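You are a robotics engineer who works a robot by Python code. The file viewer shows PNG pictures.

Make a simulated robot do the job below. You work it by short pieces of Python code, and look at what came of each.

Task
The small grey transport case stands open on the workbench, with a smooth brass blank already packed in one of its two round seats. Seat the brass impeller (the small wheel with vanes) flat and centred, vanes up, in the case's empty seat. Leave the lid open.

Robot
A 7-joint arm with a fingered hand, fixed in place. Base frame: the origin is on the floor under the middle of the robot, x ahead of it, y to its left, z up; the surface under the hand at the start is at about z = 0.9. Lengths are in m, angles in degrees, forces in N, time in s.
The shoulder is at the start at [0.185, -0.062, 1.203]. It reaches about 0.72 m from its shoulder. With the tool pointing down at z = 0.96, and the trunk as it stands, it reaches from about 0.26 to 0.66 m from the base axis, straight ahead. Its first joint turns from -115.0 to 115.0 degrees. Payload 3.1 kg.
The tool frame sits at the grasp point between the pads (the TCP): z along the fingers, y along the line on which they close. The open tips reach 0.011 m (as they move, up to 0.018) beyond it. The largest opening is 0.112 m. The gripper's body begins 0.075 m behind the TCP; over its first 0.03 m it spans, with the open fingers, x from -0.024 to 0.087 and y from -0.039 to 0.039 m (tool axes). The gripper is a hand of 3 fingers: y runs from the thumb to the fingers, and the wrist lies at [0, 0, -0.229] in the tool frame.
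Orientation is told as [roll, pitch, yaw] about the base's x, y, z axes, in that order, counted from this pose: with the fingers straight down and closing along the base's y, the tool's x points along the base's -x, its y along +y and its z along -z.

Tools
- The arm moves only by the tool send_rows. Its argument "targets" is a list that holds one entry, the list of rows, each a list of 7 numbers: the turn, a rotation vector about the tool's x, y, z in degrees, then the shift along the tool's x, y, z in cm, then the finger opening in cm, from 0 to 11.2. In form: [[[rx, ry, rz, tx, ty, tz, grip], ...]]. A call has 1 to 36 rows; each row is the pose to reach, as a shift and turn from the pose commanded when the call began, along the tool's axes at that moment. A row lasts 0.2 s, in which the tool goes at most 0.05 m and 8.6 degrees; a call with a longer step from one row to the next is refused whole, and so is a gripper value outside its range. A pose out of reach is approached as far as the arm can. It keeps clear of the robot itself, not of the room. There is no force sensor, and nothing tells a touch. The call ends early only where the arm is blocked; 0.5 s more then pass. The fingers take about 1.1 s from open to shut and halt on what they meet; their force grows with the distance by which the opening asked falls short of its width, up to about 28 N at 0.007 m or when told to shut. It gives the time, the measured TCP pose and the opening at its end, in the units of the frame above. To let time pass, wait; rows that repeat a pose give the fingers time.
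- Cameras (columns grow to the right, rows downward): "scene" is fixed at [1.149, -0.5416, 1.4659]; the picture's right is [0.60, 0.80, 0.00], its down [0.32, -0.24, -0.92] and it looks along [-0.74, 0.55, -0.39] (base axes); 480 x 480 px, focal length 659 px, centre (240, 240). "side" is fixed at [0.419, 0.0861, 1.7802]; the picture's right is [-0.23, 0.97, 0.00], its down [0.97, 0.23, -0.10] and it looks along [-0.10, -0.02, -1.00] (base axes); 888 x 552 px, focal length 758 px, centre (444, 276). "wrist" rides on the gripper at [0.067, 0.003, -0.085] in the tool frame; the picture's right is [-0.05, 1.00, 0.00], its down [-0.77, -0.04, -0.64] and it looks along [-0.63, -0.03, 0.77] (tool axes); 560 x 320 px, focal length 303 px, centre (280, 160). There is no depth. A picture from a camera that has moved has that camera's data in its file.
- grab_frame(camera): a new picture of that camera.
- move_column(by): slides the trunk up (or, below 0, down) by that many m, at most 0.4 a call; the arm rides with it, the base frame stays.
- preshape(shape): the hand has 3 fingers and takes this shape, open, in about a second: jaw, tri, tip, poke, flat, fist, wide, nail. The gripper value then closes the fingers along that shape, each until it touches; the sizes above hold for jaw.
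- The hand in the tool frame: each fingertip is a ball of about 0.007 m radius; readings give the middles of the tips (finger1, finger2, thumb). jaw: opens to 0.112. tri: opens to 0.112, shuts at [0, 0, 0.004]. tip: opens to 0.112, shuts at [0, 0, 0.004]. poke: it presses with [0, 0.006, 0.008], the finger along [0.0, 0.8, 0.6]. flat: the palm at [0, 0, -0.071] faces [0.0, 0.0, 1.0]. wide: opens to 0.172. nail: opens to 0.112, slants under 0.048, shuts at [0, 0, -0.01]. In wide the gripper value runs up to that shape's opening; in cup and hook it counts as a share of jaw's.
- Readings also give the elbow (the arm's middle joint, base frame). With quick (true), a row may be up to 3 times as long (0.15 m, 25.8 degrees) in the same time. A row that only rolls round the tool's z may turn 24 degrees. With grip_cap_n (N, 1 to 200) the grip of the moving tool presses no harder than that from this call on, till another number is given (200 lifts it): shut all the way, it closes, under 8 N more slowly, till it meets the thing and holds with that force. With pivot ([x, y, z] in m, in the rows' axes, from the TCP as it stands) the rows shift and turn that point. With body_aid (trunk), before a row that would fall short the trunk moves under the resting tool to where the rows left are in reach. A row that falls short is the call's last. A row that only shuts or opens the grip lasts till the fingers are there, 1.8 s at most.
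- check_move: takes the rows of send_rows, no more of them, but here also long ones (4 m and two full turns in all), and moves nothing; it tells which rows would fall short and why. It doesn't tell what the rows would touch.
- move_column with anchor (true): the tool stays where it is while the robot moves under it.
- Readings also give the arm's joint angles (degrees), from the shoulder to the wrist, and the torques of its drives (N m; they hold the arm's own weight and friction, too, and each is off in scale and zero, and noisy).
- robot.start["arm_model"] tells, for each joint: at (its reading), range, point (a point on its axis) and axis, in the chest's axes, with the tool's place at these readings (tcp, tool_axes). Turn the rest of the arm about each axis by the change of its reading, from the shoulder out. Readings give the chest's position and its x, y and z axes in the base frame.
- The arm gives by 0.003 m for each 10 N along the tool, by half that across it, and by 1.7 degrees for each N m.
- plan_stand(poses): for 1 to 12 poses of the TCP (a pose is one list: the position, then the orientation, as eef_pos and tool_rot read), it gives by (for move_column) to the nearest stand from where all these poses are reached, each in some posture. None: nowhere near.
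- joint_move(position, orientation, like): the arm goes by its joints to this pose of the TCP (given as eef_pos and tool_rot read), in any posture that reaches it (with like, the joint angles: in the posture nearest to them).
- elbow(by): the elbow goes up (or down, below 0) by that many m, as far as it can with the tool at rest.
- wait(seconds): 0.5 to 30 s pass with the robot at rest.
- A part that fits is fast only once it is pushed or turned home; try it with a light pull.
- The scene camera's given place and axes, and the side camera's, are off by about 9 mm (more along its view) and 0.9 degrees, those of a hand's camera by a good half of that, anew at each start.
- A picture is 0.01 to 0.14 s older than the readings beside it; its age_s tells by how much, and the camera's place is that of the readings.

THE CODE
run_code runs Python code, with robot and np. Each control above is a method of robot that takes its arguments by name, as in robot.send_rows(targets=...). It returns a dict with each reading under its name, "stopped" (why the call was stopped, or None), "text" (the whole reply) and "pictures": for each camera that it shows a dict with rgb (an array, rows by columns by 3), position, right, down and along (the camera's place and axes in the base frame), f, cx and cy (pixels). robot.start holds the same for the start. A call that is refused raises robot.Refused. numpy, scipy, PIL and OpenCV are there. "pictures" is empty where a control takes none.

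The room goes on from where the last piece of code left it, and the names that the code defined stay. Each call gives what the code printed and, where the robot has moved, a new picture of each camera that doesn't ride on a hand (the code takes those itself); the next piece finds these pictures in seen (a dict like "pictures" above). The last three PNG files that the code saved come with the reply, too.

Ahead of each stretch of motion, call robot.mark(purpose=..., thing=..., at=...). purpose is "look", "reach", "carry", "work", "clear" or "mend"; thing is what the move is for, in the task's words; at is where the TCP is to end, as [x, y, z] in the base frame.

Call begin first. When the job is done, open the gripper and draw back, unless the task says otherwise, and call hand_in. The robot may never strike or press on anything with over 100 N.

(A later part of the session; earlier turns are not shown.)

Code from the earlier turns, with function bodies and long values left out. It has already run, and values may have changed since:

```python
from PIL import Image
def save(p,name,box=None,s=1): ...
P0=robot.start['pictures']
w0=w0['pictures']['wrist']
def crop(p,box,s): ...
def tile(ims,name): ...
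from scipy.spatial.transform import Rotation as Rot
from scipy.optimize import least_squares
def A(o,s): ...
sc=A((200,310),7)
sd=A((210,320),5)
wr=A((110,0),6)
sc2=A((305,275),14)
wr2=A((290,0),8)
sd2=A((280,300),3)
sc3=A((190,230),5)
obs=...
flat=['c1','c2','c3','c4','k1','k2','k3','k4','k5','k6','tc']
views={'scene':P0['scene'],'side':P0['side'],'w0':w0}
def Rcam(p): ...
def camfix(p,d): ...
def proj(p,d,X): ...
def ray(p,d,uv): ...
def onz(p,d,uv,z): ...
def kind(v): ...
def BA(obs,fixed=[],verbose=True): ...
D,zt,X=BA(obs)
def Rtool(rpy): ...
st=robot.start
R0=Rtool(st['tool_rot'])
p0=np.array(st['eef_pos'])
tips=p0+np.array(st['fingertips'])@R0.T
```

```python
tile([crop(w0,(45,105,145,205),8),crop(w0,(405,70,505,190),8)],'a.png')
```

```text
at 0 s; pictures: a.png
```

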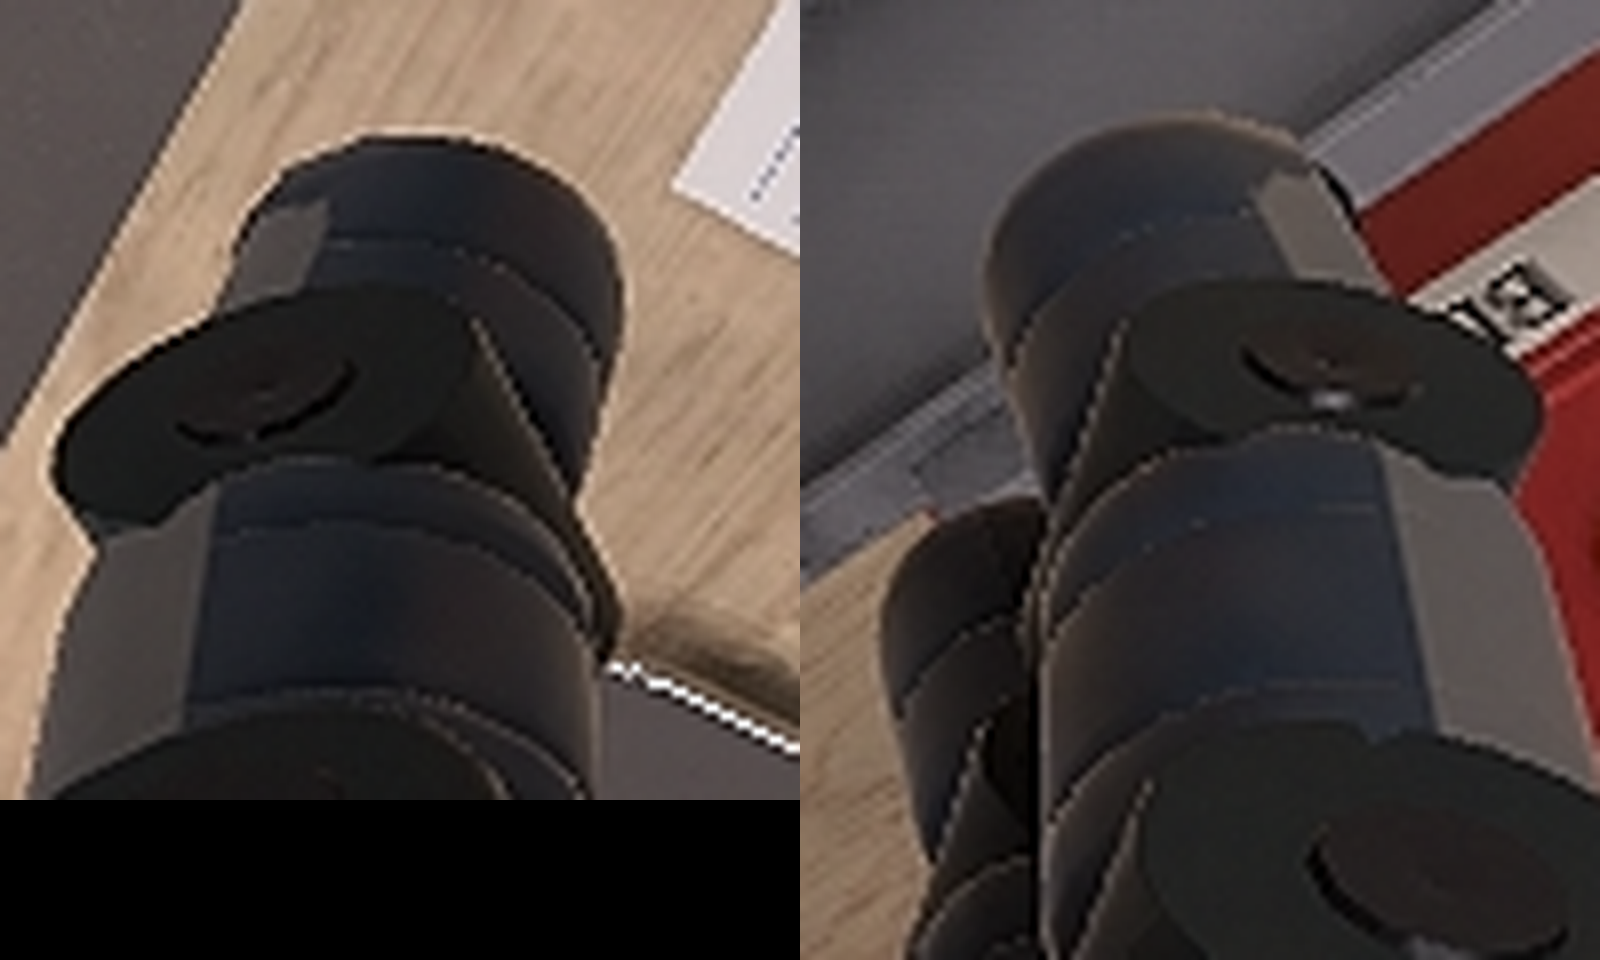

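```python
fixed=[('scene',tips[2],(255,158.5),.7),('scene',tips[1],(322.1,146),.7),('scene',tips[0],(313.75,143.5),.7),
('w0',tips[2],(99.5,143),2),('w0',tips[0],(450.5,104.5),2),('w0',tips[1],(435.5,150),2)]
obs['lidA']={'scene':sc3(1130,247),'side':sd2(803,713),'w0':(385,156)}
obs['lidB']={'scene':sc3(1090,57),'side':sd2(1179,473),'w0':(515,67)}
obs['latch']={'scene':sc2(203,335),'w0':wr2(155,310)}
D,zt,X=BA(obs,fixed)
print(proj(P0['scene'],D['scene'],tips),proj(w0,D['wrist'],tips))
for nm,v,a,b,z in [('imp','side',(295+(650-560)/12,346),(295+(1075-560)/12,346),zt+.002),('imp','scene',(202+97/14,362.5),(202+465/14,362.5),zt+.002),
   ('seat','side',sd2(679,390),sd2(796,390),X['seat'][2]),('seat','scene',sc2(531,512),sc2(901,522),X['seat'][2])]:
    print(nm,v,np.linalg.norm(onz(views[v],D[v],a,z)-onz(views[v],D[v],b,z)))
```

```text
cost 25.48704460636801 z 0.9018811269981751 0.0020654868570780796
scene [2.6 3.1 2.1] [ 0.17 -0.21  0.33]
side [-6.6 -1.6  7.9] [-0.59  0.02  0.21]
wrist [1.9 5.  1.3] [-0.26  0.14  0.17]
c1 [ 0.4982 -0.0486  0.9021] [1.5 1.4 2.1] {'scene': [0.0, 0.6], 'side': [-0.0, -0.1], 'w0': [0.2, -0.2]}
c2 [0.5494 0.0072 0.9021] [1.6 1.3 2.1] {'scene': [-0.1, 0.5], 'side': [0.0, 0.2], 'w0': [0.1, -0.4]}
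c3 [ 0.643  -0.0775  0.902 ] [2.1 1.7 2.1] {'scene': [0.1, 0.3], 'side': [0.1, -0.1], 'w0': [-0.0, 0.0]}
c4 [ 0.592  -0.1336  0.9021] [2.  1.8 2.1] {'scene': [0.2, 0.4], 'side': [0.2, -0.2], 'w0': [-0.2, -0.0]}
k1 [0.4917 0.0035 0.9017] [1.4 1.3 2.1] {'scene': [0.2, -0.5], 'side': [-0.1, -0.2], 'w0': [-0.1, 0.2]}
k2 [0.5503 0.0105 0.9016] [1.6 1.3 2.1] {'scene': [-0.1, -0.6], 'side': [-0.1, -0.0], 'w0': [0.0, 0.4]}
k3 [0.6085 0.07   0.9017] [1.8 1.3 2.1] {'scene': [-0.1, -0.3], 'side': [0.0, 0.0], 'w0': [0.0, 0.3]}
k4 [0.645  0.0603 0.9017] [1.9 1.4 2.1] {'scene': [-0.1, -0.4], 'side': [-0.1, 0.1], 'w0': [0.0, 0.2]}
k5 [0.2911 0.2891 0.9019] [1.6 1.8 2.1] {'scene': [0.6, 0.1], 'side': [-0.1, -0.3]}
k6 [0.1731 0.2259 0.9019] [2.1 1.7 2.1] {'scene': [0.3, 0.1], 'side': [-0.1, -0.1]}
tc [0.0781 0.2809 0.9018] [2.7 2.  2.1] {'scene': [-0.4, -0.3], 'side': [0.1, 0.2]}
caseA [0.5507 0.1915 0.9186] [1.5 1.3 2.1] {'scene': [-0.1, -0.2], 'side': [0.2, 0.4], 'w0': [-0.3, -0.3]}
caseB [0.4467 0.2954 0.9203] [1.3 1.6 2.2] {'scene': [0.0, -0.1], 'side': [-0.0, 0.1], 'w0': [-0.0, -0.1]}
caseC [0.4895 0.1303 0.9182] [1.4 1.2 2.1] {'scene': [0.9, -0.2], 'w0': [-0.5, -0.3]}
seat [0.4901 0.1895 0.9206] [1.3 1.2 2.1] {'scene': [-0.3, 0.1], 'side': [0.2, -0.0], 'w0': [-0.0, 0.2]}
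seat_in [0.49   0.1896 0.9124] [1.3 1.3 2.1] {'scene': [-0.4, 0.1], 'side': [0.0, 0.1], 'w0': [0.2, 0.1]}
blanktop [0.4442 0.236  0.929 ] [1.2 1.4 2.1] {'scene': [0.0, -0.1], 'side': [0.2, 0.1], 'w0': [-0.3, -0.1]}
imptop [ 0.4535 -0.0579  0.9206] [1.4 1.4 2.1] {'scene': [0.5, -0.0], 'side': [-0.2, 0.2], 'w0': [-0.2, -0.4]}
impbase [ 0.4529 -0.0581  0.9013] [1.4 1.4 2.2] {'scene': [-0.3, 0.0], 'side': [0.0, -0.2], 'w0': [0.2, 0.2]}
ink [0.5871 0.1488 0.9153] [1.6 1.3 2.1] {'scene': [-0.3, -0.1], 'side': [0.3, 0.5], 'w0': [-0.4, -0.3]}
lidA [0.5798 0.2214 1.0067] [1.4 1.3 1.6] {'scene': [0.2, 0.2], 'side': [-0.6, -0.3], 'w0': [0.7, 0.2]}
lidB [0.4756 0.326  1.0073] [1.2 1.6 1.7] {'scene': [-0.0, 0.5], 'side': [-0.1, -0.3], 'w0': [0.2, 0.4]}
latch [0.4581 0.1343 0.9494] [1.2 1.  1.9] {'scene': [-0.6, 0.1], 'w0': [0.3, 0.2]}
[[313.47857032 143.49152839]
 [322.73793869 146.28052936]
 [254.9634059  157.48441264]] [[449.50526669 103.71040726]
 [435.07886601 149.92881444]
 [100.49611725 143.68571893]]
imp side 0.040397186873834895
imp scene 0.03962934169341668
seat side 0.04320722794708508
seat scene 0.04367160195663674
at 0 s; pictures: none, as the robot has not moved
```

```python
cur={'p':np.array(st['eef_pos']),'R':Rtool(st['tool_rot']),'g':11.2}
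def smooth(s): return s*s*(3-2*s)
def rows_for(poses):
    out=[]
    for p,R,g in poses:
        out.append(list(np.degrees(Rot.from_matrix(cur['R'].T@R).as_rotvec()))+list(100*(cur['R'].T@(np.array(p)-cur['p'])))+[float(g)])
    return [[list(map(float,r)) for r in out]]
def path(p1,R1,g1,n,ctrl=None):
    p0_,R0_,g0=cur['p'],cur['R'],cur['g']; rv=Rot.from_matrix(R0_.T@R1).as_rotvec(); o=[]
    pts=[p0_]+[np.array(c) for c in (ctrl or [])]+[np.array(p1)]
    def bez(t):
        q=list(pts)
        while len(q)>1: q=[a*(1-t)+b*t for a,b in zip(q,q[1:])]
        return q[0]
    ts=np.linspace(0,1,200); B=np.array([bez(t) for t in ts]); L=np.r_[0,np.cumsum(np.linalg.norm(np.diff(B,axis=0),axis=1))]
    for i in range(1,n+1):
        s=smooth(i/n); t=np.interp(s*L[-1],L,ts) if L[-1]>1e-6 else s
        o.append((bez(t),R0_@Rot.from_rotvec(rv*s).as_matrix(),g0+(g1-g0)*s))
    return o
def go(poses,**k):
    r=robot.send_rows(targets=rows_for(poses),**k)
    cur['p'],cur['R'],cur['g']=np.array(poses[-1][0]),poses[-1][1],poses[-1][2]
    print(r['text']); return r
RG=Rtool([0,0,38])
hover=np.array([0.4532,-0.058,0.965])
ps=path(hover,RG,5.6,12,ctrl=[[0.4532,-0.058,1.10]])
chk=robot.check_move(targets=rows_for(ps+[([0.4532,-0.058,0.918],RG,5.6),([0.4532,-0.058,1.0],RG,5.6),([0.49,0.19,1.0],RG,5.6),([0.49,0.19,0.93],RG,5.6)]))
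print(chk['text'])
```

```text
every row is in reach
fingertips at the last pose, as now bent (base frame): [[0.442, 0.232, 0.926], [0.458, 0.245, 0.926], [0.527, 0.14, 0.927]]
at 0 s; pictures: scene, side
```

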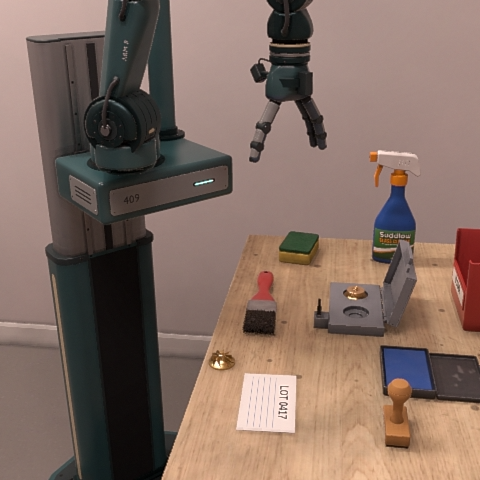

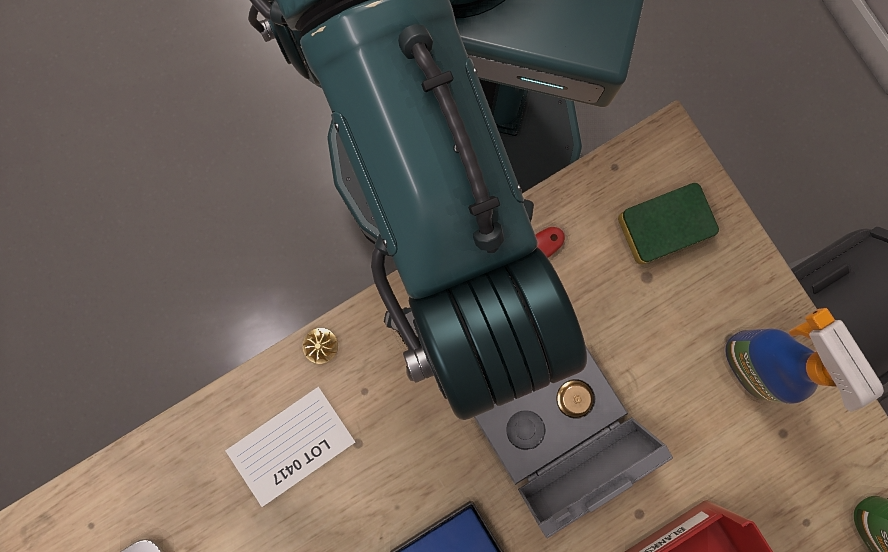

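```python
robot.mark(purpose='reach',thing='brass impeller',at=[0.4532,-0.058,0.965])
ps=path(hover,RG,5.0,12,ctrl=[[0.4532,-0.058,1.10]])
r1=go(ps)
w1=robot.grab_frame(camera='wrist')['pictures']['wrist']
print({a:b for a,b in w1.items() if a!='rgb'})
save(w1,'w.png',s=3)
```

```text
time: 3.5
eef_pos: [0.4539, -0.0576, 0.9649]
tool_rot: [0.0, -0.2, 37.9]
opening: 0.0501
shape: jaw
fingertips: [[0.0095, 0.0319, 0.0045], [-0.0103, 0.032, 0.004], [-0.0005, -0.0338, 0.0041]]
joint angles: [48.6, -57.3, 39.1, 115.3, 0.6, 25.5, -119.8]
joint torques: [0.45, -0.44, -7.23, -1.48, 0.07, 0.0, 0.11]
elbow: [0.3249, -0.0804, 1.3873]
joints allow a turn about the tool's z of: [310.0, -50.0]
trunk travel left (down, up): [-0.8, 0.19]
chest position: [0.0023, 0.0006, 1.2231]
chest axes: [[1.0, 0.0, -0.0014], [0.0, 1.0, -0.0002], [0.0014, 0.0002, 1.0]]
{'position': array([ 0.3988, -0.0961,  1.051 ]), 'right': array([-0.5769,  0.8167,  0.0045]), 'down': array([0.6311, 0.4422, 0.6372]), 'along': array([ 0.5185,  0.3705, -0.7707]), 'f': 303.0, 'cx': 280.0, 'cy': 160.0, 'age_s': 0.035}
at 4 s; pictures: scene, side, w.png
```

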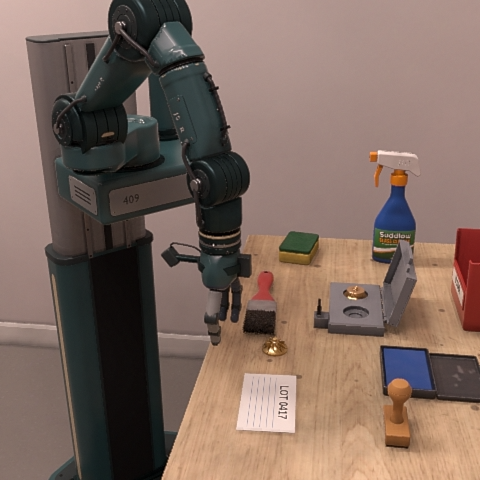

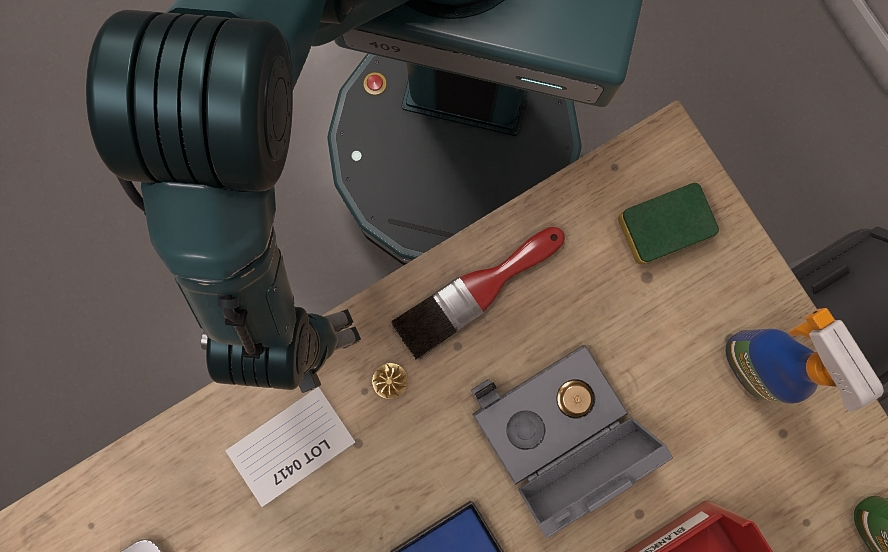

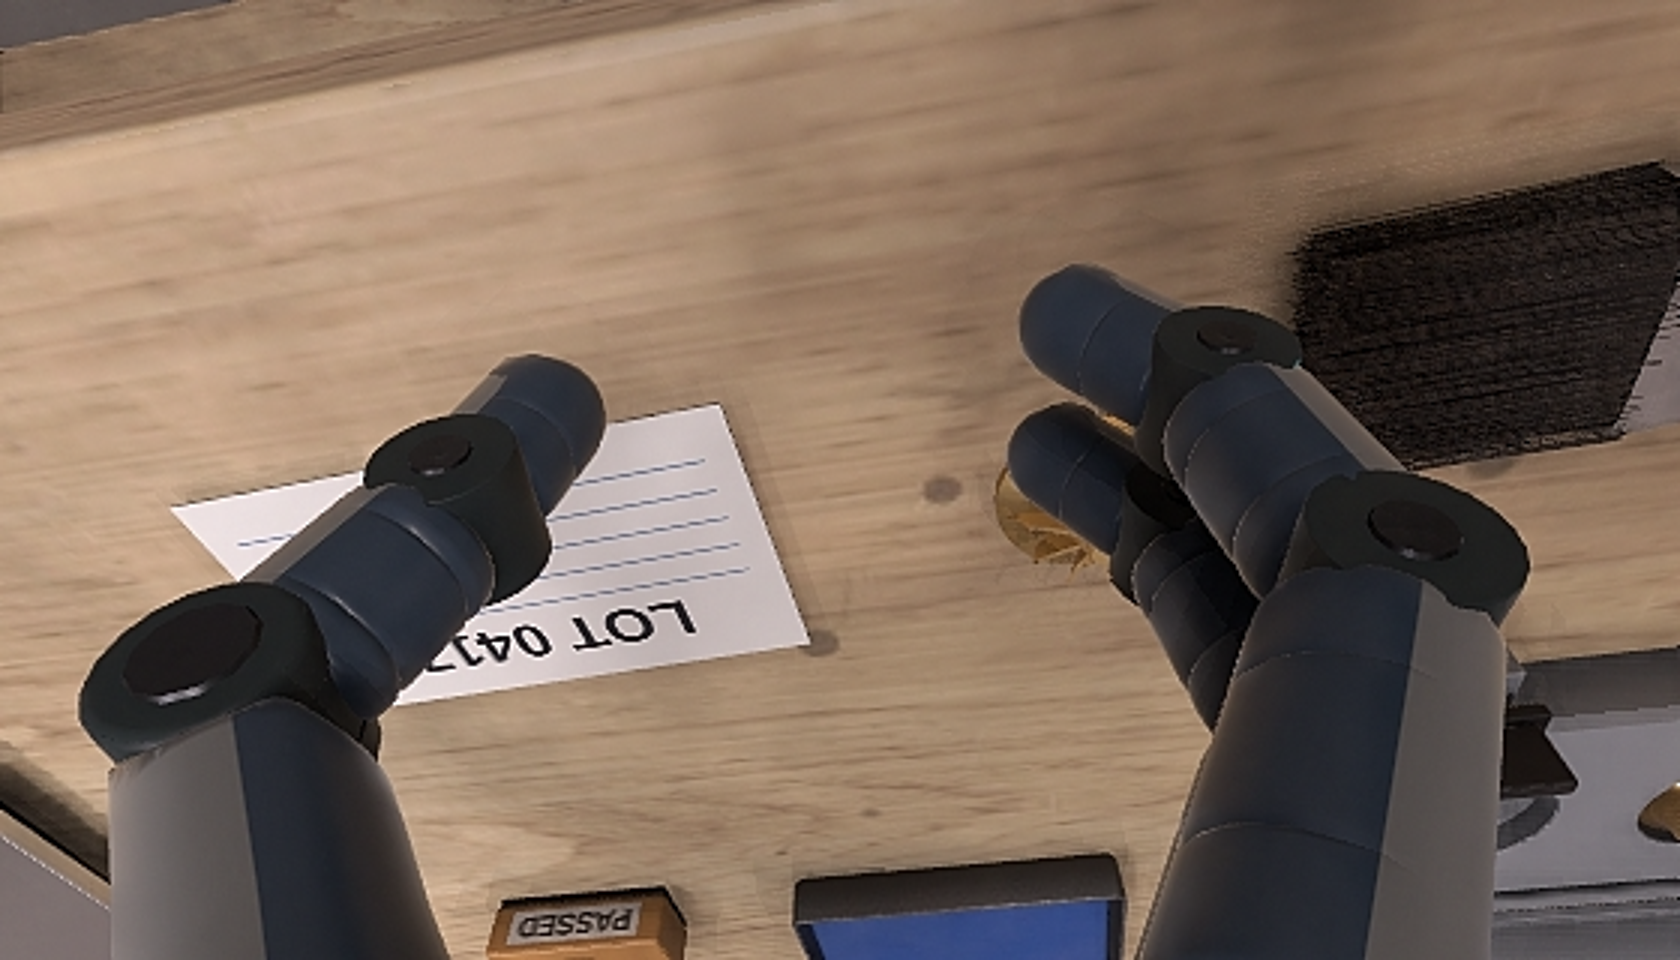

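```python
S1=dict(seen)
s1b=robot.grab_frame(camera='side')['pictures']['side']
c1b=robot.grab_frame(camera='scene')['pictures']['scene']
w1b=robot.grab_frame(camera='wrist')['pictures']['wrist']
tile([crop(c1b,(255,327,295,367),14),crop(S1['side'],(364,356,414,406),12),crop(s1b,(364,356,414,406),12)],'a.png')
crop(w1b,(150,70,420,290),6).save('b.png')
tile([crop(c1b,(195,290,295,370),9),crop(s1b,(370,280,610,500),4)],'c.png')
```

```text
at 4 s; pictures: a.png, b.png, c.png
```

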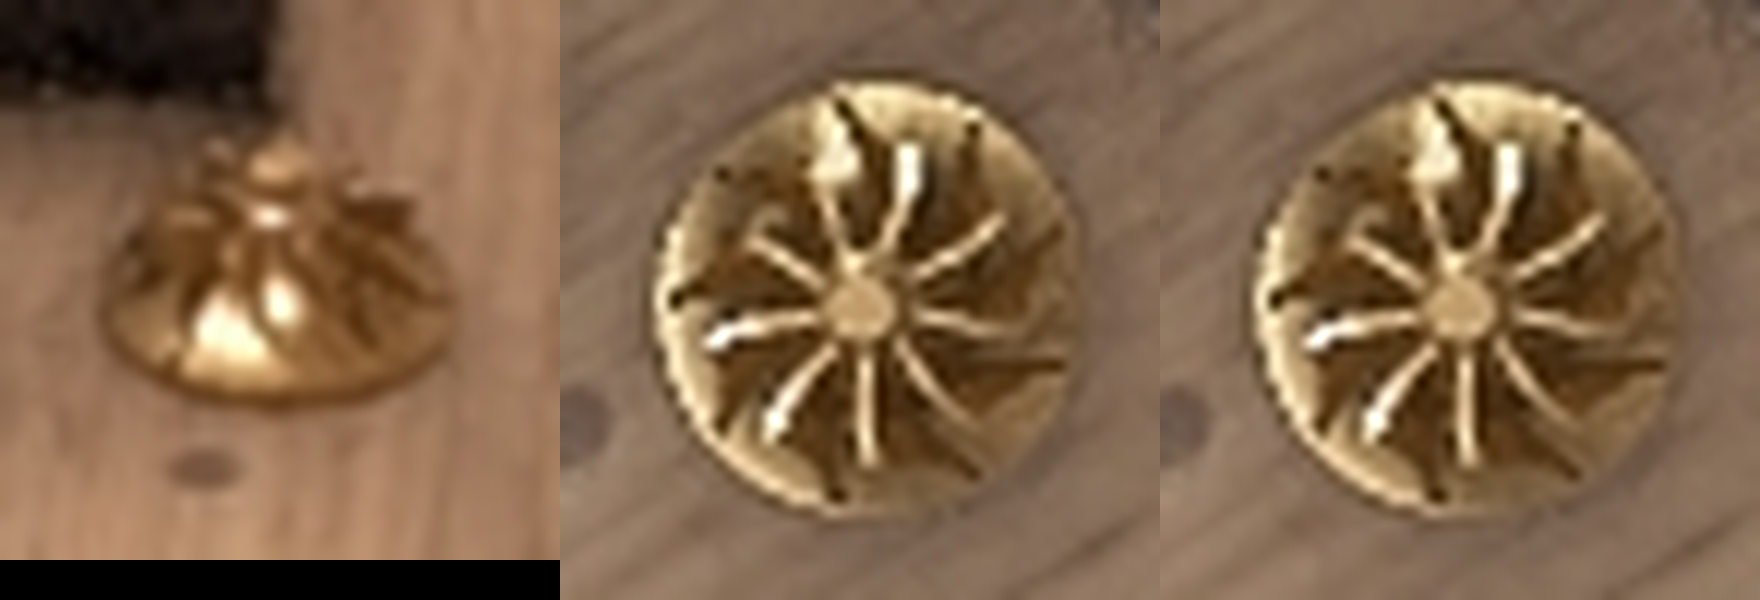

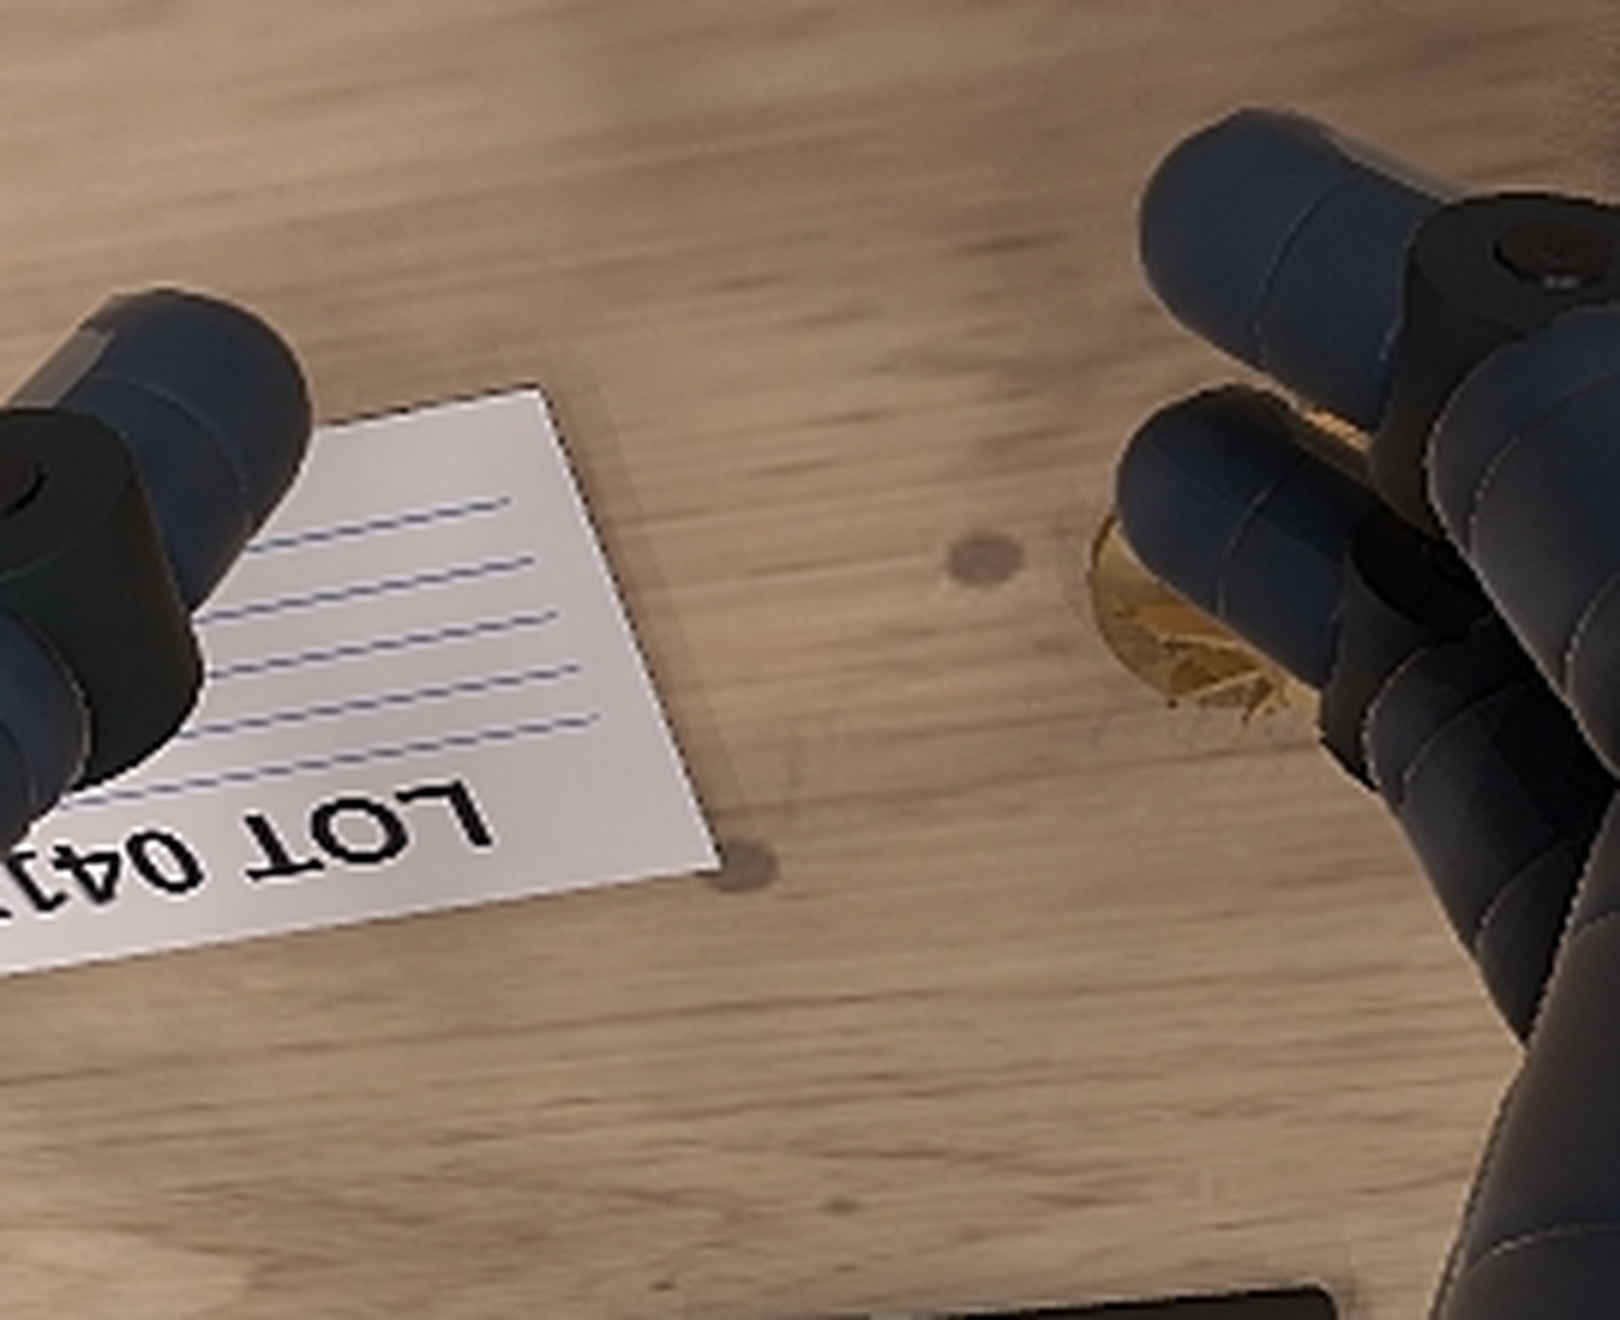

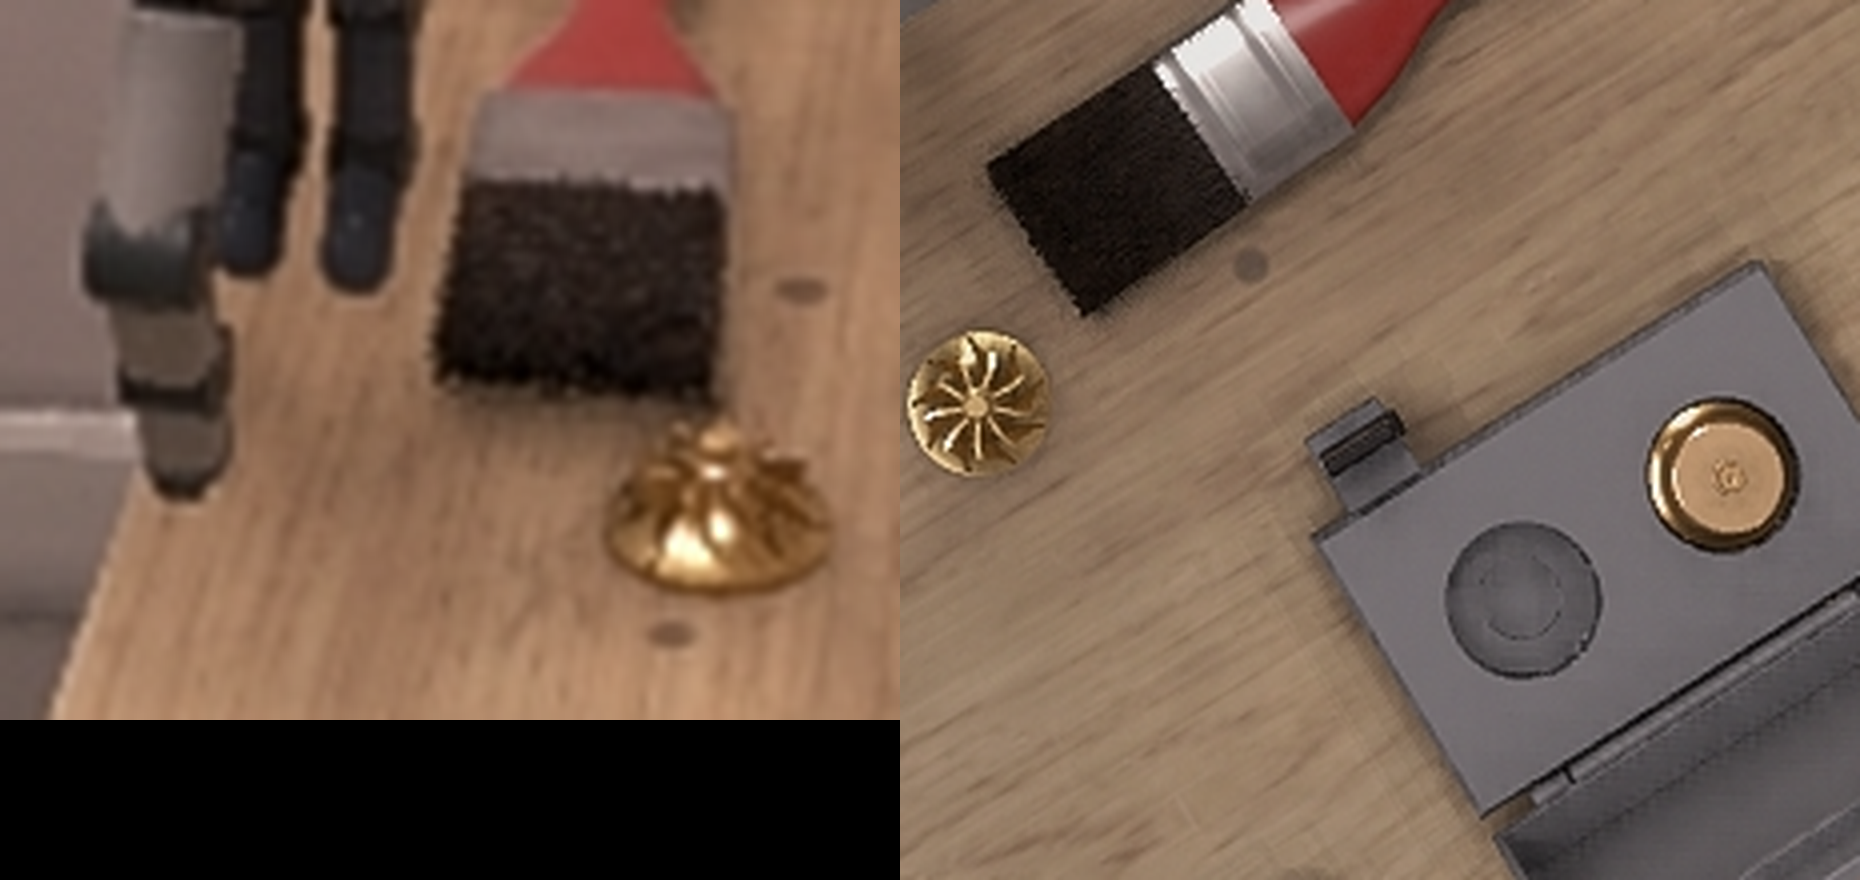

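```python
views['w1']=w1b
w=A((150,70),6); sc4=A((195,290),9); sd4=A((370,280),4)
obs['c1']['w1']=w(540,386); obs['c2']['w1']=w(722,868); obs['c4']['w1']=(170/3,506/3)
obs['k1']['w1']=w(985,559); obs['k2']['w1']=w(738,865); obs['k3']['w1']=w(840,1206); obs['k4']['w1']=w(663,1285)
obs['caseC']['side']=sd4(1315-900,542)
obs['k7']={'scene':sc4(802,291),'side':sd4(1250-900,265)}; flat.append('k7')
obs['imptop2']={'scene':(255+279/14,327+160/14),'side':(364+(862-560)/12,356+308/12)}
obs['impbase2']={'scene':(255+279/14,327+305/14),'side':(364+(870-560)/12,356+298/12)}
obs['brush1']={'scene':sc4(714,392),'side':sd4(1086-900,318)}
obs['brush2']={'scene':sc4(436,378),'side':sd4(985-900,168)}
def tipsW(r): return np.array(r['eef_pos'])+np.array(r['fingertips'])@Rtool(r['tool_rot']).T
t1=tipsW(r1)
fixed+= [('scene',t1[0],sc4(247,243),.7),('scene',t1[1],sc4(357,260),.7),('scene',t1[2],sc4(182,463),.7),
 ('w1',t1[0],w(1262,232),2),('w1',t1[1],w(1222,490),2),('w1',t1[2],w(185,412),2)]
D,zt,X=BA(obs,fixed)
for v,Xf,uv,s in fixed: print(v,np.round(proj(views[v],D[kind(v)],Xf)-uv,1))
tp=np.array([(828,172),(912,148),(1002,215),(1020,328),(965,420),(868,465),(768,438),(705,345),(750,238)])-(862,308)
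ang=np.degrees(np.arctan2(tp[:,1],tp[:,0])); print(ang%40, np.hypot(*tp.T)/12*0.86/758)
```

```text
cost 42.166887013278355 z 0.9027102511009054 0.0006345756716732569
scene [ 3.9  2.5 -0.3] [ 0.14 -0.29  0.36]
side [-4.8 -3.3  7.3] [-0.77 -0.21  0.17]
wrist [2.8 3.5 0.9] [-0.69 -0.1   0.03]
c1 [ 0.5001 -0.05    0.9031] [0.5 0.4 0.7] {'scene': [0.1, 0.6], 'side': [-0.1, 0.1], 'w0': [0.1, 0.1], 'w1': [0.2, -0.3]}
c2 [0.5511 0.0061 0.9033] [0.6 0.6 0.7] {'scene': [0.2, 0.2], 'side': [0.2, 0.3], 'w0': [0.3, -0.2], 'w1': [-0.1, -0.7]}
c3 [ 0.645 -0.079  0.903] [0.7 0.8 0.7] {'scene': [0.1, 0.5], 'side': [0.0, -0.2], 'w0': [0.1, -0.2]}
c4 [ 0.5939 -0.1351  0.903 ] [0.7 0.5 0.7] {'scene': [0.2, 0.6], 'side': [0.1, -0.2], 'w0': [0.1, -0.2], 'w1': [-0.0, -0.0]}
k1 [0.4932 0.002  0.9022] [0.5 0.5 0.7] {'scene': [0.1, -0.4], 'side': [-0.2, -0.3], 'w0': [-0.3, 0.3], 'w1': [0.1, 0.3]}
k2 [0.5518 0.0091 0.9022] [0.6 0.6 0.7] {'scene': [-0.2, -0.5], 'side': [-0.1, -0.2], 'w0': [-0.1, 0.2], 'w1': [-0.0, 0.4]}
k3 [0.6102 0.0686 0.9025] [0.6 0.7 0.7] {'scene': [-0.1, -0.2], 'side': [-0.2, 0.0], 'w0': [-0.1, 0.2], 'w1': [0.2, 0.1]}
k4 [0.6468 0.059  0.9025] [0.7 0.8 0.7] {'scene': [-0.0, -0.4], 'side': [-0.2, 0.1], 'w0': [0.0, 0.0], 'w1': [0.1, 0.0]}
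k5 [0.2926 0.2872 0.9027] [1.2 1.  0.7] {'scene': [0.6, 0.1], 'side': [-0.2, -0.3]}
k6 [0.1748 0.224  0.9027] [1.3 1.1 0.7] {'scene': [0.3, 0.1], 'side': [-0.1, -0.2]}
tc [0.0802 0.2787 0.9027] [1.6 1.3 0.7] {'scene': [-0.2, -0.2], 'side': [0.0, 0.1]}
caseA [0.5521 0.1904 0.9191] [0.8 0.8 1.1] {'scene': [-0.1, -0.2], 'side': [0.2, 0.3], 'w0': [-0.4, -0.3]}
caseB [0.4479 0.2939 0.9206] [1.  0.9 1.2] {'scene': [-0.0, 0.0], 'side': [-0.1, 0.1], 'w0': [0.1, -0.1]}
caseC [0.4901 0.1288 0.9188] [0.7 0.7 1.1] {'scene': [0.5, -0.3], 'w0': [-0.9, -0.8], 'side': [0.2, 0.5]}
seat [0.4914 0.1883 0.921 ] [0.8 0.7 1.1] {'scene': [-0.3, 0.2], 'side': [0.3, -0.1], 'w0': [-0.1, 0.3]}
seat_in [0.4913 0.1883 0.9129] [0.8 0.7 1.1] {'scene': [-0.3, 0.1], 'side': [0.1, 0.0], 'w0': [0.1, 0.1]}
blanktop [0.4454 0.2347 0.9293] [0.8 0.8 1.2] {'scene': [0.0, -0.1], 'side': [0.3, 0.1], 'w0': [-0.3, -0.1]}
imptop [ 0.455  -0.0592  0.9212] [0.6 0.6 1. ] {'scene': [0.5, 0.0], 'side': [-0.1, 0.1], 'w0': [-0.3, -0.2]}
impbase [ 0.4545 -0.0595  0.902 ] [0.6 0.6 1. ] {'scene': [-0.2, 0.1], 'side': [0.2, -0.3], 'w0': [0.1, 0.4]}
ink [0.5886 0.1477 0.9159] [0.8 0.8 1. ] {'scene': [-0.2, -0.1], 'side': [0.3, 0.5], 'w0': [-0.5, -0.4]}
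lidA [0.5808 0.2207 1.007 ] [0.8 0.9 0.9] {'scene': [0.2, 0.2], 'side': [-0.5, -0.3], 'w0': [0.6, 0.2]}
lidB [0.4763 0.3251 1.007 ] [1.  1.  1.2] {'scene': [-0.1, 0.7], 'side': [-0.1, -0.4], 'w0': [0.3, 0.5]}
latch [0.4591 0.1334 0.9498] [0.7 0.7 1. ] {'scene': [-0.5, 0.1], 'w0': [0.3, 0.2]}
k7 [0.4192 0.0934 0.9026] [0.7 0.7 0.7] {'scene': [-0.0, -0.5], 'side': [-0.1, 0.1]}
imptop2 [0.4747 0.028  0.9217] [0.7 0.7 1.1] {'scene': [0.2, 0.0], 'side': [-0.1, -0.1]}
impbase2 [0.475  0.0275 0.9032] [0.7 0.7 1.1] {'scene': [-0.0, -0.0], 'side': [0.0, 0.0]}
brush1 [0.4444 0.0515 0.9072] [0.7 0.7 1.1] {'scene': [0.0, 0.0], 'side': [-0.0, -0.0]}
brush2 [0.4099 0.0139 0.9075] [0.7 0.7 1.2] {'scene': [-0.5, -0.0], 'side': [0.2, 0.3]}
scene [-0.1 -0.8]
scene [0.5 0.4]
scene [-0.4  0.1]
w0 [0.8 2.1]
w0 [-2.2  1.7]
w0 [-1.6  1.9]
scene [-0.4  0.4]
scene [-0.1 -0.2]
scene [ 0.2 -1.3]
w1 [ 0.9 -4.5]
w1 [ 1.7 -1.6]
w1 [-0.7 -2.4]
[15.96375653  7.35402464  6.40447988  7.21426204  7.39702853  7.81141744
  5.86982352  6.7391408  12.00538321] [0.01325413 0.01584897 0.01589094 0.01505764 0.01438638 0.01485472
 0.01516766 0.01525053 0.01248737]
at 4 s; pictures: none, as the robot has not moved
```

```python
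RG=Rtool([0,0,3.5])
imp=np.array([0.4749,0.0277,0.9189])
gp=imp-RG@np.array([-0.0004,0.0008,0])
print(gp)
ps=path(gp,RG,4.8,10,ctrl=[[gp[0],gp[1],0.972],[gp[0],gp[1],0.965]])
print(robot.check_move(targets=rows_for(ps))['text'])
robot.mark(purpose='reach',thing='brass impeller',at=[float(a) for a in gp])
r2=go(ps)
w2=robot.grab_frame(camera='wrist')['pictures']['wrist']
save(w2,'w.png',s=3)
c2=robot.grab_frame(camera='scene')['pictures']['scene']
crop(c2,(235,295,315,370),12).save('a.png')
```

```text
[0.47454958 0.02687707 0.9189    ]
every row is in reach
fingertips at the last pose, as now bent (base frame): [[0.461, 0.058, 0.916], [0.481, 0.059, 0.916], [0.475, -0.007, 0.917]]
time: 6.0
eef_pos: [0.4728, 0.0267, 0.9191]
tool_rot: [-0.1, 0.2, 3.5]
opening: 0.049
shape: jaw
fingertips: [[0.0105, 0.0308, 0.0036], [-0.0097, 0.0309, 0.004], [0.0005, -0.0325, 0.003]]
joint angles: [37.1, -57.4, 51.2, 107.2, 0.0, 21.7, -73.2]
joint torques: [0.3, -0.26, -8.19, -1.24, 0.1, -0.09, 0.04]
elbow: [0.3623, -0.0161, 1.3497]
joints allow a turn about the tool's z of: [260.0, -100.0]
trunk travel left (down, up): [-0.8, 0.19]
chest position: [0.0016, 0.0008, 1.2264]
chest axes: [[1.0, 0.0, -0.0018], [0.0, 1.0, -0.0008], [0.0018, 0.0008, 1.0]]
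at 6 s; pictures: scene, side, w.png, a.png
```

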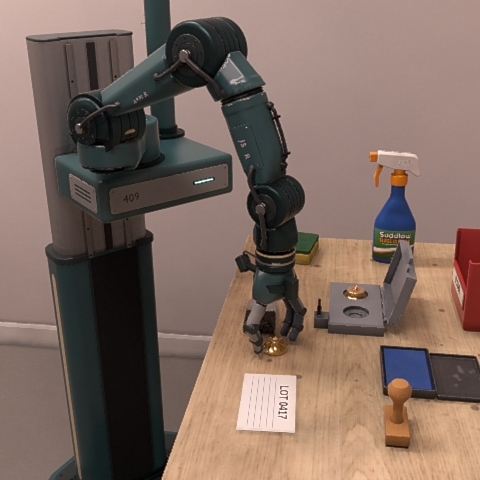

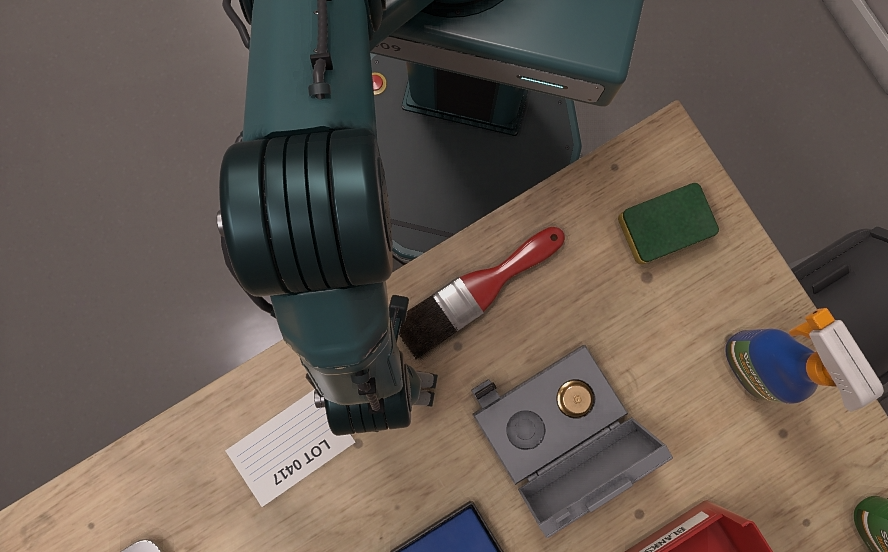

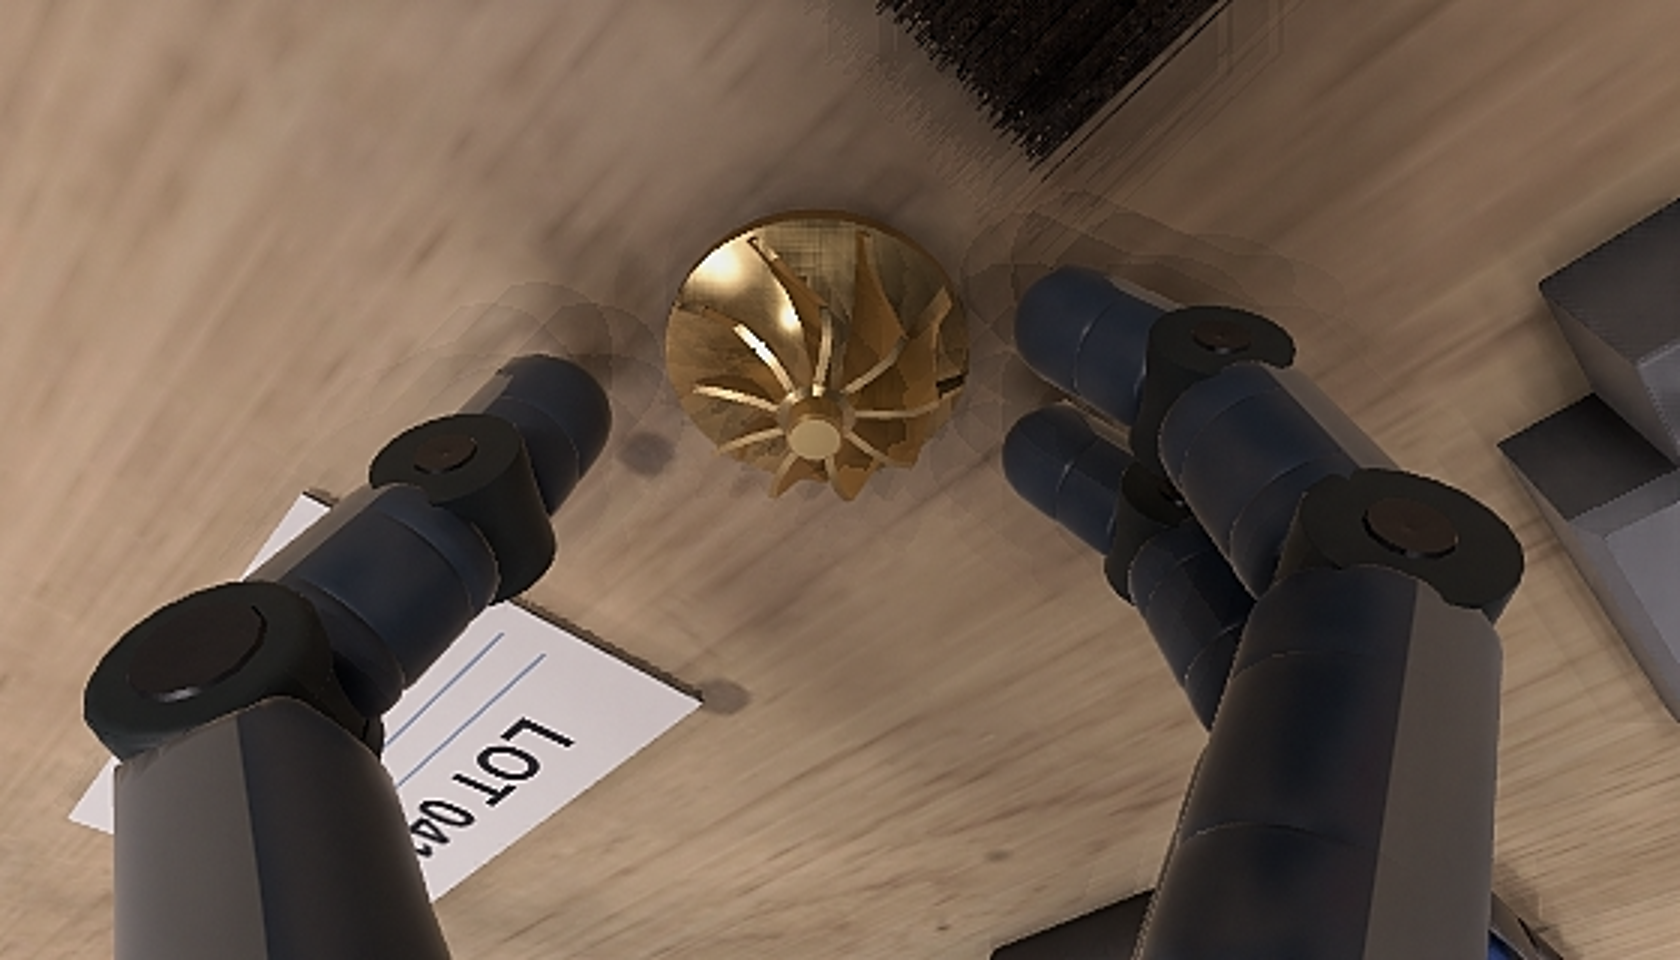

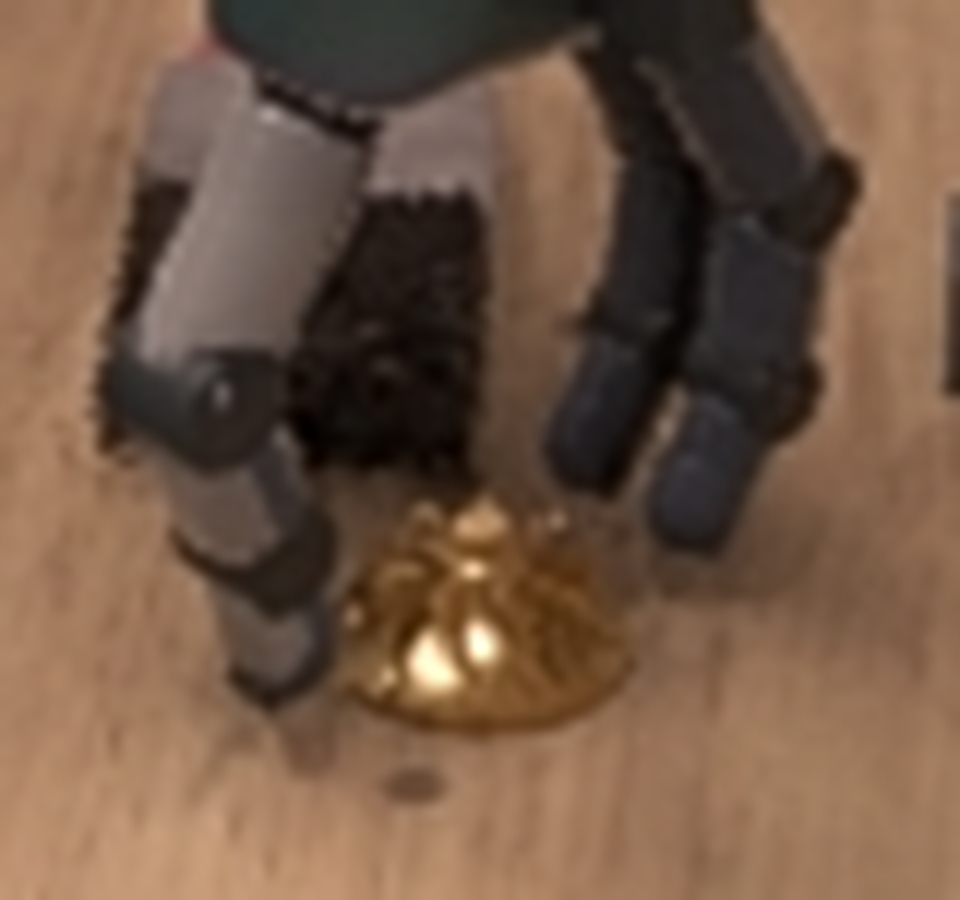

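```python
views['w2']=w2
w=A((0,0),3)
obs['c1']['w2']=w(305,492); obs['c2']['w2']=w(703,704); obs['c4']['w2']=w(68,819)
obs['k1']['w2']=w(646,452); obs['k2']['w2']=w(724,696); obs['k3']['w2']=w(996,855)
obs['imptop2']['w2']=w(815,439); obs['caseC']['w2']=w(1606,537)
D,zt,X=BA(obs,fixed,verbose=False)
print(zt,D['wrist'][:3]*1000,np.degrees(D['wrist'][3:]))
for n in obs:
    if 'w2' in obs[n] or n.startswith('seat') or n.startswith('case'): print(n,np.round(X[n],4),{v:np.round(proj(views[v],D[kind(v)],X[n])-uv,1).tolist() for v,uv in obs[n].items()})
def fitcircle(p,d,uvs,z):
    Q=np.array([onz(p,d,uv,z) for uv in uvs])[:,:2]
    s=least_squares(lambda x:np.linalg.norm(Q-x[:2],axis=1)-x[2],[*Q.mean(0),.02]); return s.x,np.abs(s.fun).max()
rim=[w(*a) for a in [(666,345),(672,305),(700,260),(750,222),(820,208),(880,220),(935,260),(963,310),(969,350),(680,400)]]
for dz in (0,.001,.002): print(dz,fitcircle(w2,D['wrist'],rim,zt+dz))
R2=Rtool(r2['tool_rot']);p2=np.array(r2['eef_pos'])
print('nose in tool',R2.T@(X['imptop2']-p2))
print('tips',tipsW(r2),proj(w2,D['wrist'],tipsW(r2))*3)
print((proj(c2,D['scene'],tipsW(r2))-(235,295))*12)
for uv in [(697,386),(738,328),(827,312),(902,337),(942,407),(722,450)]:
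    q=onz(w2,D['wrist'],w(*uv),zt+0.0135)-X['imptop2']; q=R2.T@q; print(np.hypot(q[0],q[1]),np.degrees(np.arctan2(q[0],q[1])))
crop(w2,(210,55,340,180),10).save('a.png')
```

```text
0.9022057018509103 [4.17670662 4.4691216  1.23561903] [-0.17994139 -0.17956932 -0.43235999]
c1 [ 0.4985 -0.0499  0.9032] {'scene': [0.2, 0.6], 'side': [-0.1, 0.3], 'w0': [0.3, 0.2], 'w1': [0.1, -1.1], 'w2': [0.1, 0.1]}
c2 [0.5489 0.0061 0.903 ] {'scene': [-0.1, 0.2], 'side': [-0.1, 0.2], 'w0': [-0.0, -0.2], 'w1': [-0.4, -1.3], 'w2': [0.5, 0.1]}
c4 [ 0.5928 -0.1341  0.9033] {'scene': [0.6, 0.4], 'side': [0.2, 0.3], 'w0': [0.3, 0.1], 'w1': [-0.1, -0.6], 'w2': [-0.1, -0.2]}
k1 [0.491  0.0018 0.9019] {'scene': [-0.0, -0.3], 'side': [-0.3, -0.4], 'w0': [-0.4, 0.1], 'w1': [0.3, -0.8], 'w2': [0.3, 0.8]}
k2 [0.5495 0.0094 0.9013] {'scene': [-0.2, -0.3], 'side': [0.1, -0.3], 'w0': [-0.0, 0.1], 'w1': [0.2, -0.3], 'w2': [-0.0, 1.1]}
k3 [0.6074 0.0686 0.9011] {'scene': [-0.4, 0.1], 'side': [-0.5, -0.4], 'w0': [-0.5, 0.1], 'w1': [0.1, -0.3], 'w2': [0.9, 1.7]}
caseA [0.549  0.1905 0.9178] {'scene': [-0.1, -0.1], 'side': [0.2, 0.3], 'w0': [-0.4, -0.3]}
caseB [0.4444 0.2934 0.9193] {'scene': [0.0, -0.0], 'side': [-0.2, 0.1], 'w0': [0.1, -0.1]}
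caseC [0.4871 0.1288 0.9198] {'scene': [0.5, -1.3], 'w0': [-0.8, -0.5], 'side': [0.5, 0.5], 'w2': [-0.1, -0.0]}
seat [0.4884 0.1881 0.92  ] {'scene': [-0.3, 0.1], 'side': [0.3, -0.1], 'w0': [-0.1, 0.3]}
seat_in [0.4883 0.1881 0.9119] {'scene': [-0.3, 0.1], 'side': [0.1, 0.0], 'w0': [0.1, 0.1]}
imptop2 [0.4727 0.027  0.9216] {'scene': [-0.2, 0.1], 'side': [-0.8, -0.2], 'w2': [0.3, 0.0]}
0 (array([0.4733163 , 0.02666911, 0.02019683]), np.float64(0.00036493300774937537))
0.001 (array([0.47269703, 0.02669388, 0.02000276]), np.float64(0.0003614263525039442))
0.002 (array([0.47207777, 0.02671866, 0.01980869]), np.float64(0.00035791969724088477))
nose in tool [ 8.09506839e-05  2.80960681e-04 -2.48251247e-03]
tips [[ 0.46042701  0.05679445  0.91548292]
 [ 0.48058175  0.05812665  0.91501224]
 [ 0.47427508 -0.00577571  0.91615849]] [[1080.7432016   325.59828231]
 [1060.67356436  462.53435838]
 [ 548.57066843  416.89915393]]
[[592.53783629 450.95240644]
 [699.33299255 514.25232528]
 [283.94333028 647.80904923]]
0.014661587498743958 164.31600267313067
0.01431910184199429 125.60963558489497
0.013449973481524819 81.97875707785589
0.014202589208064923 43.61027898390117
0.01514243452861652 -0.4177982159887254
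0.013595034503076983 -155.03006462273203
at 6 s; pictures: a.png
```

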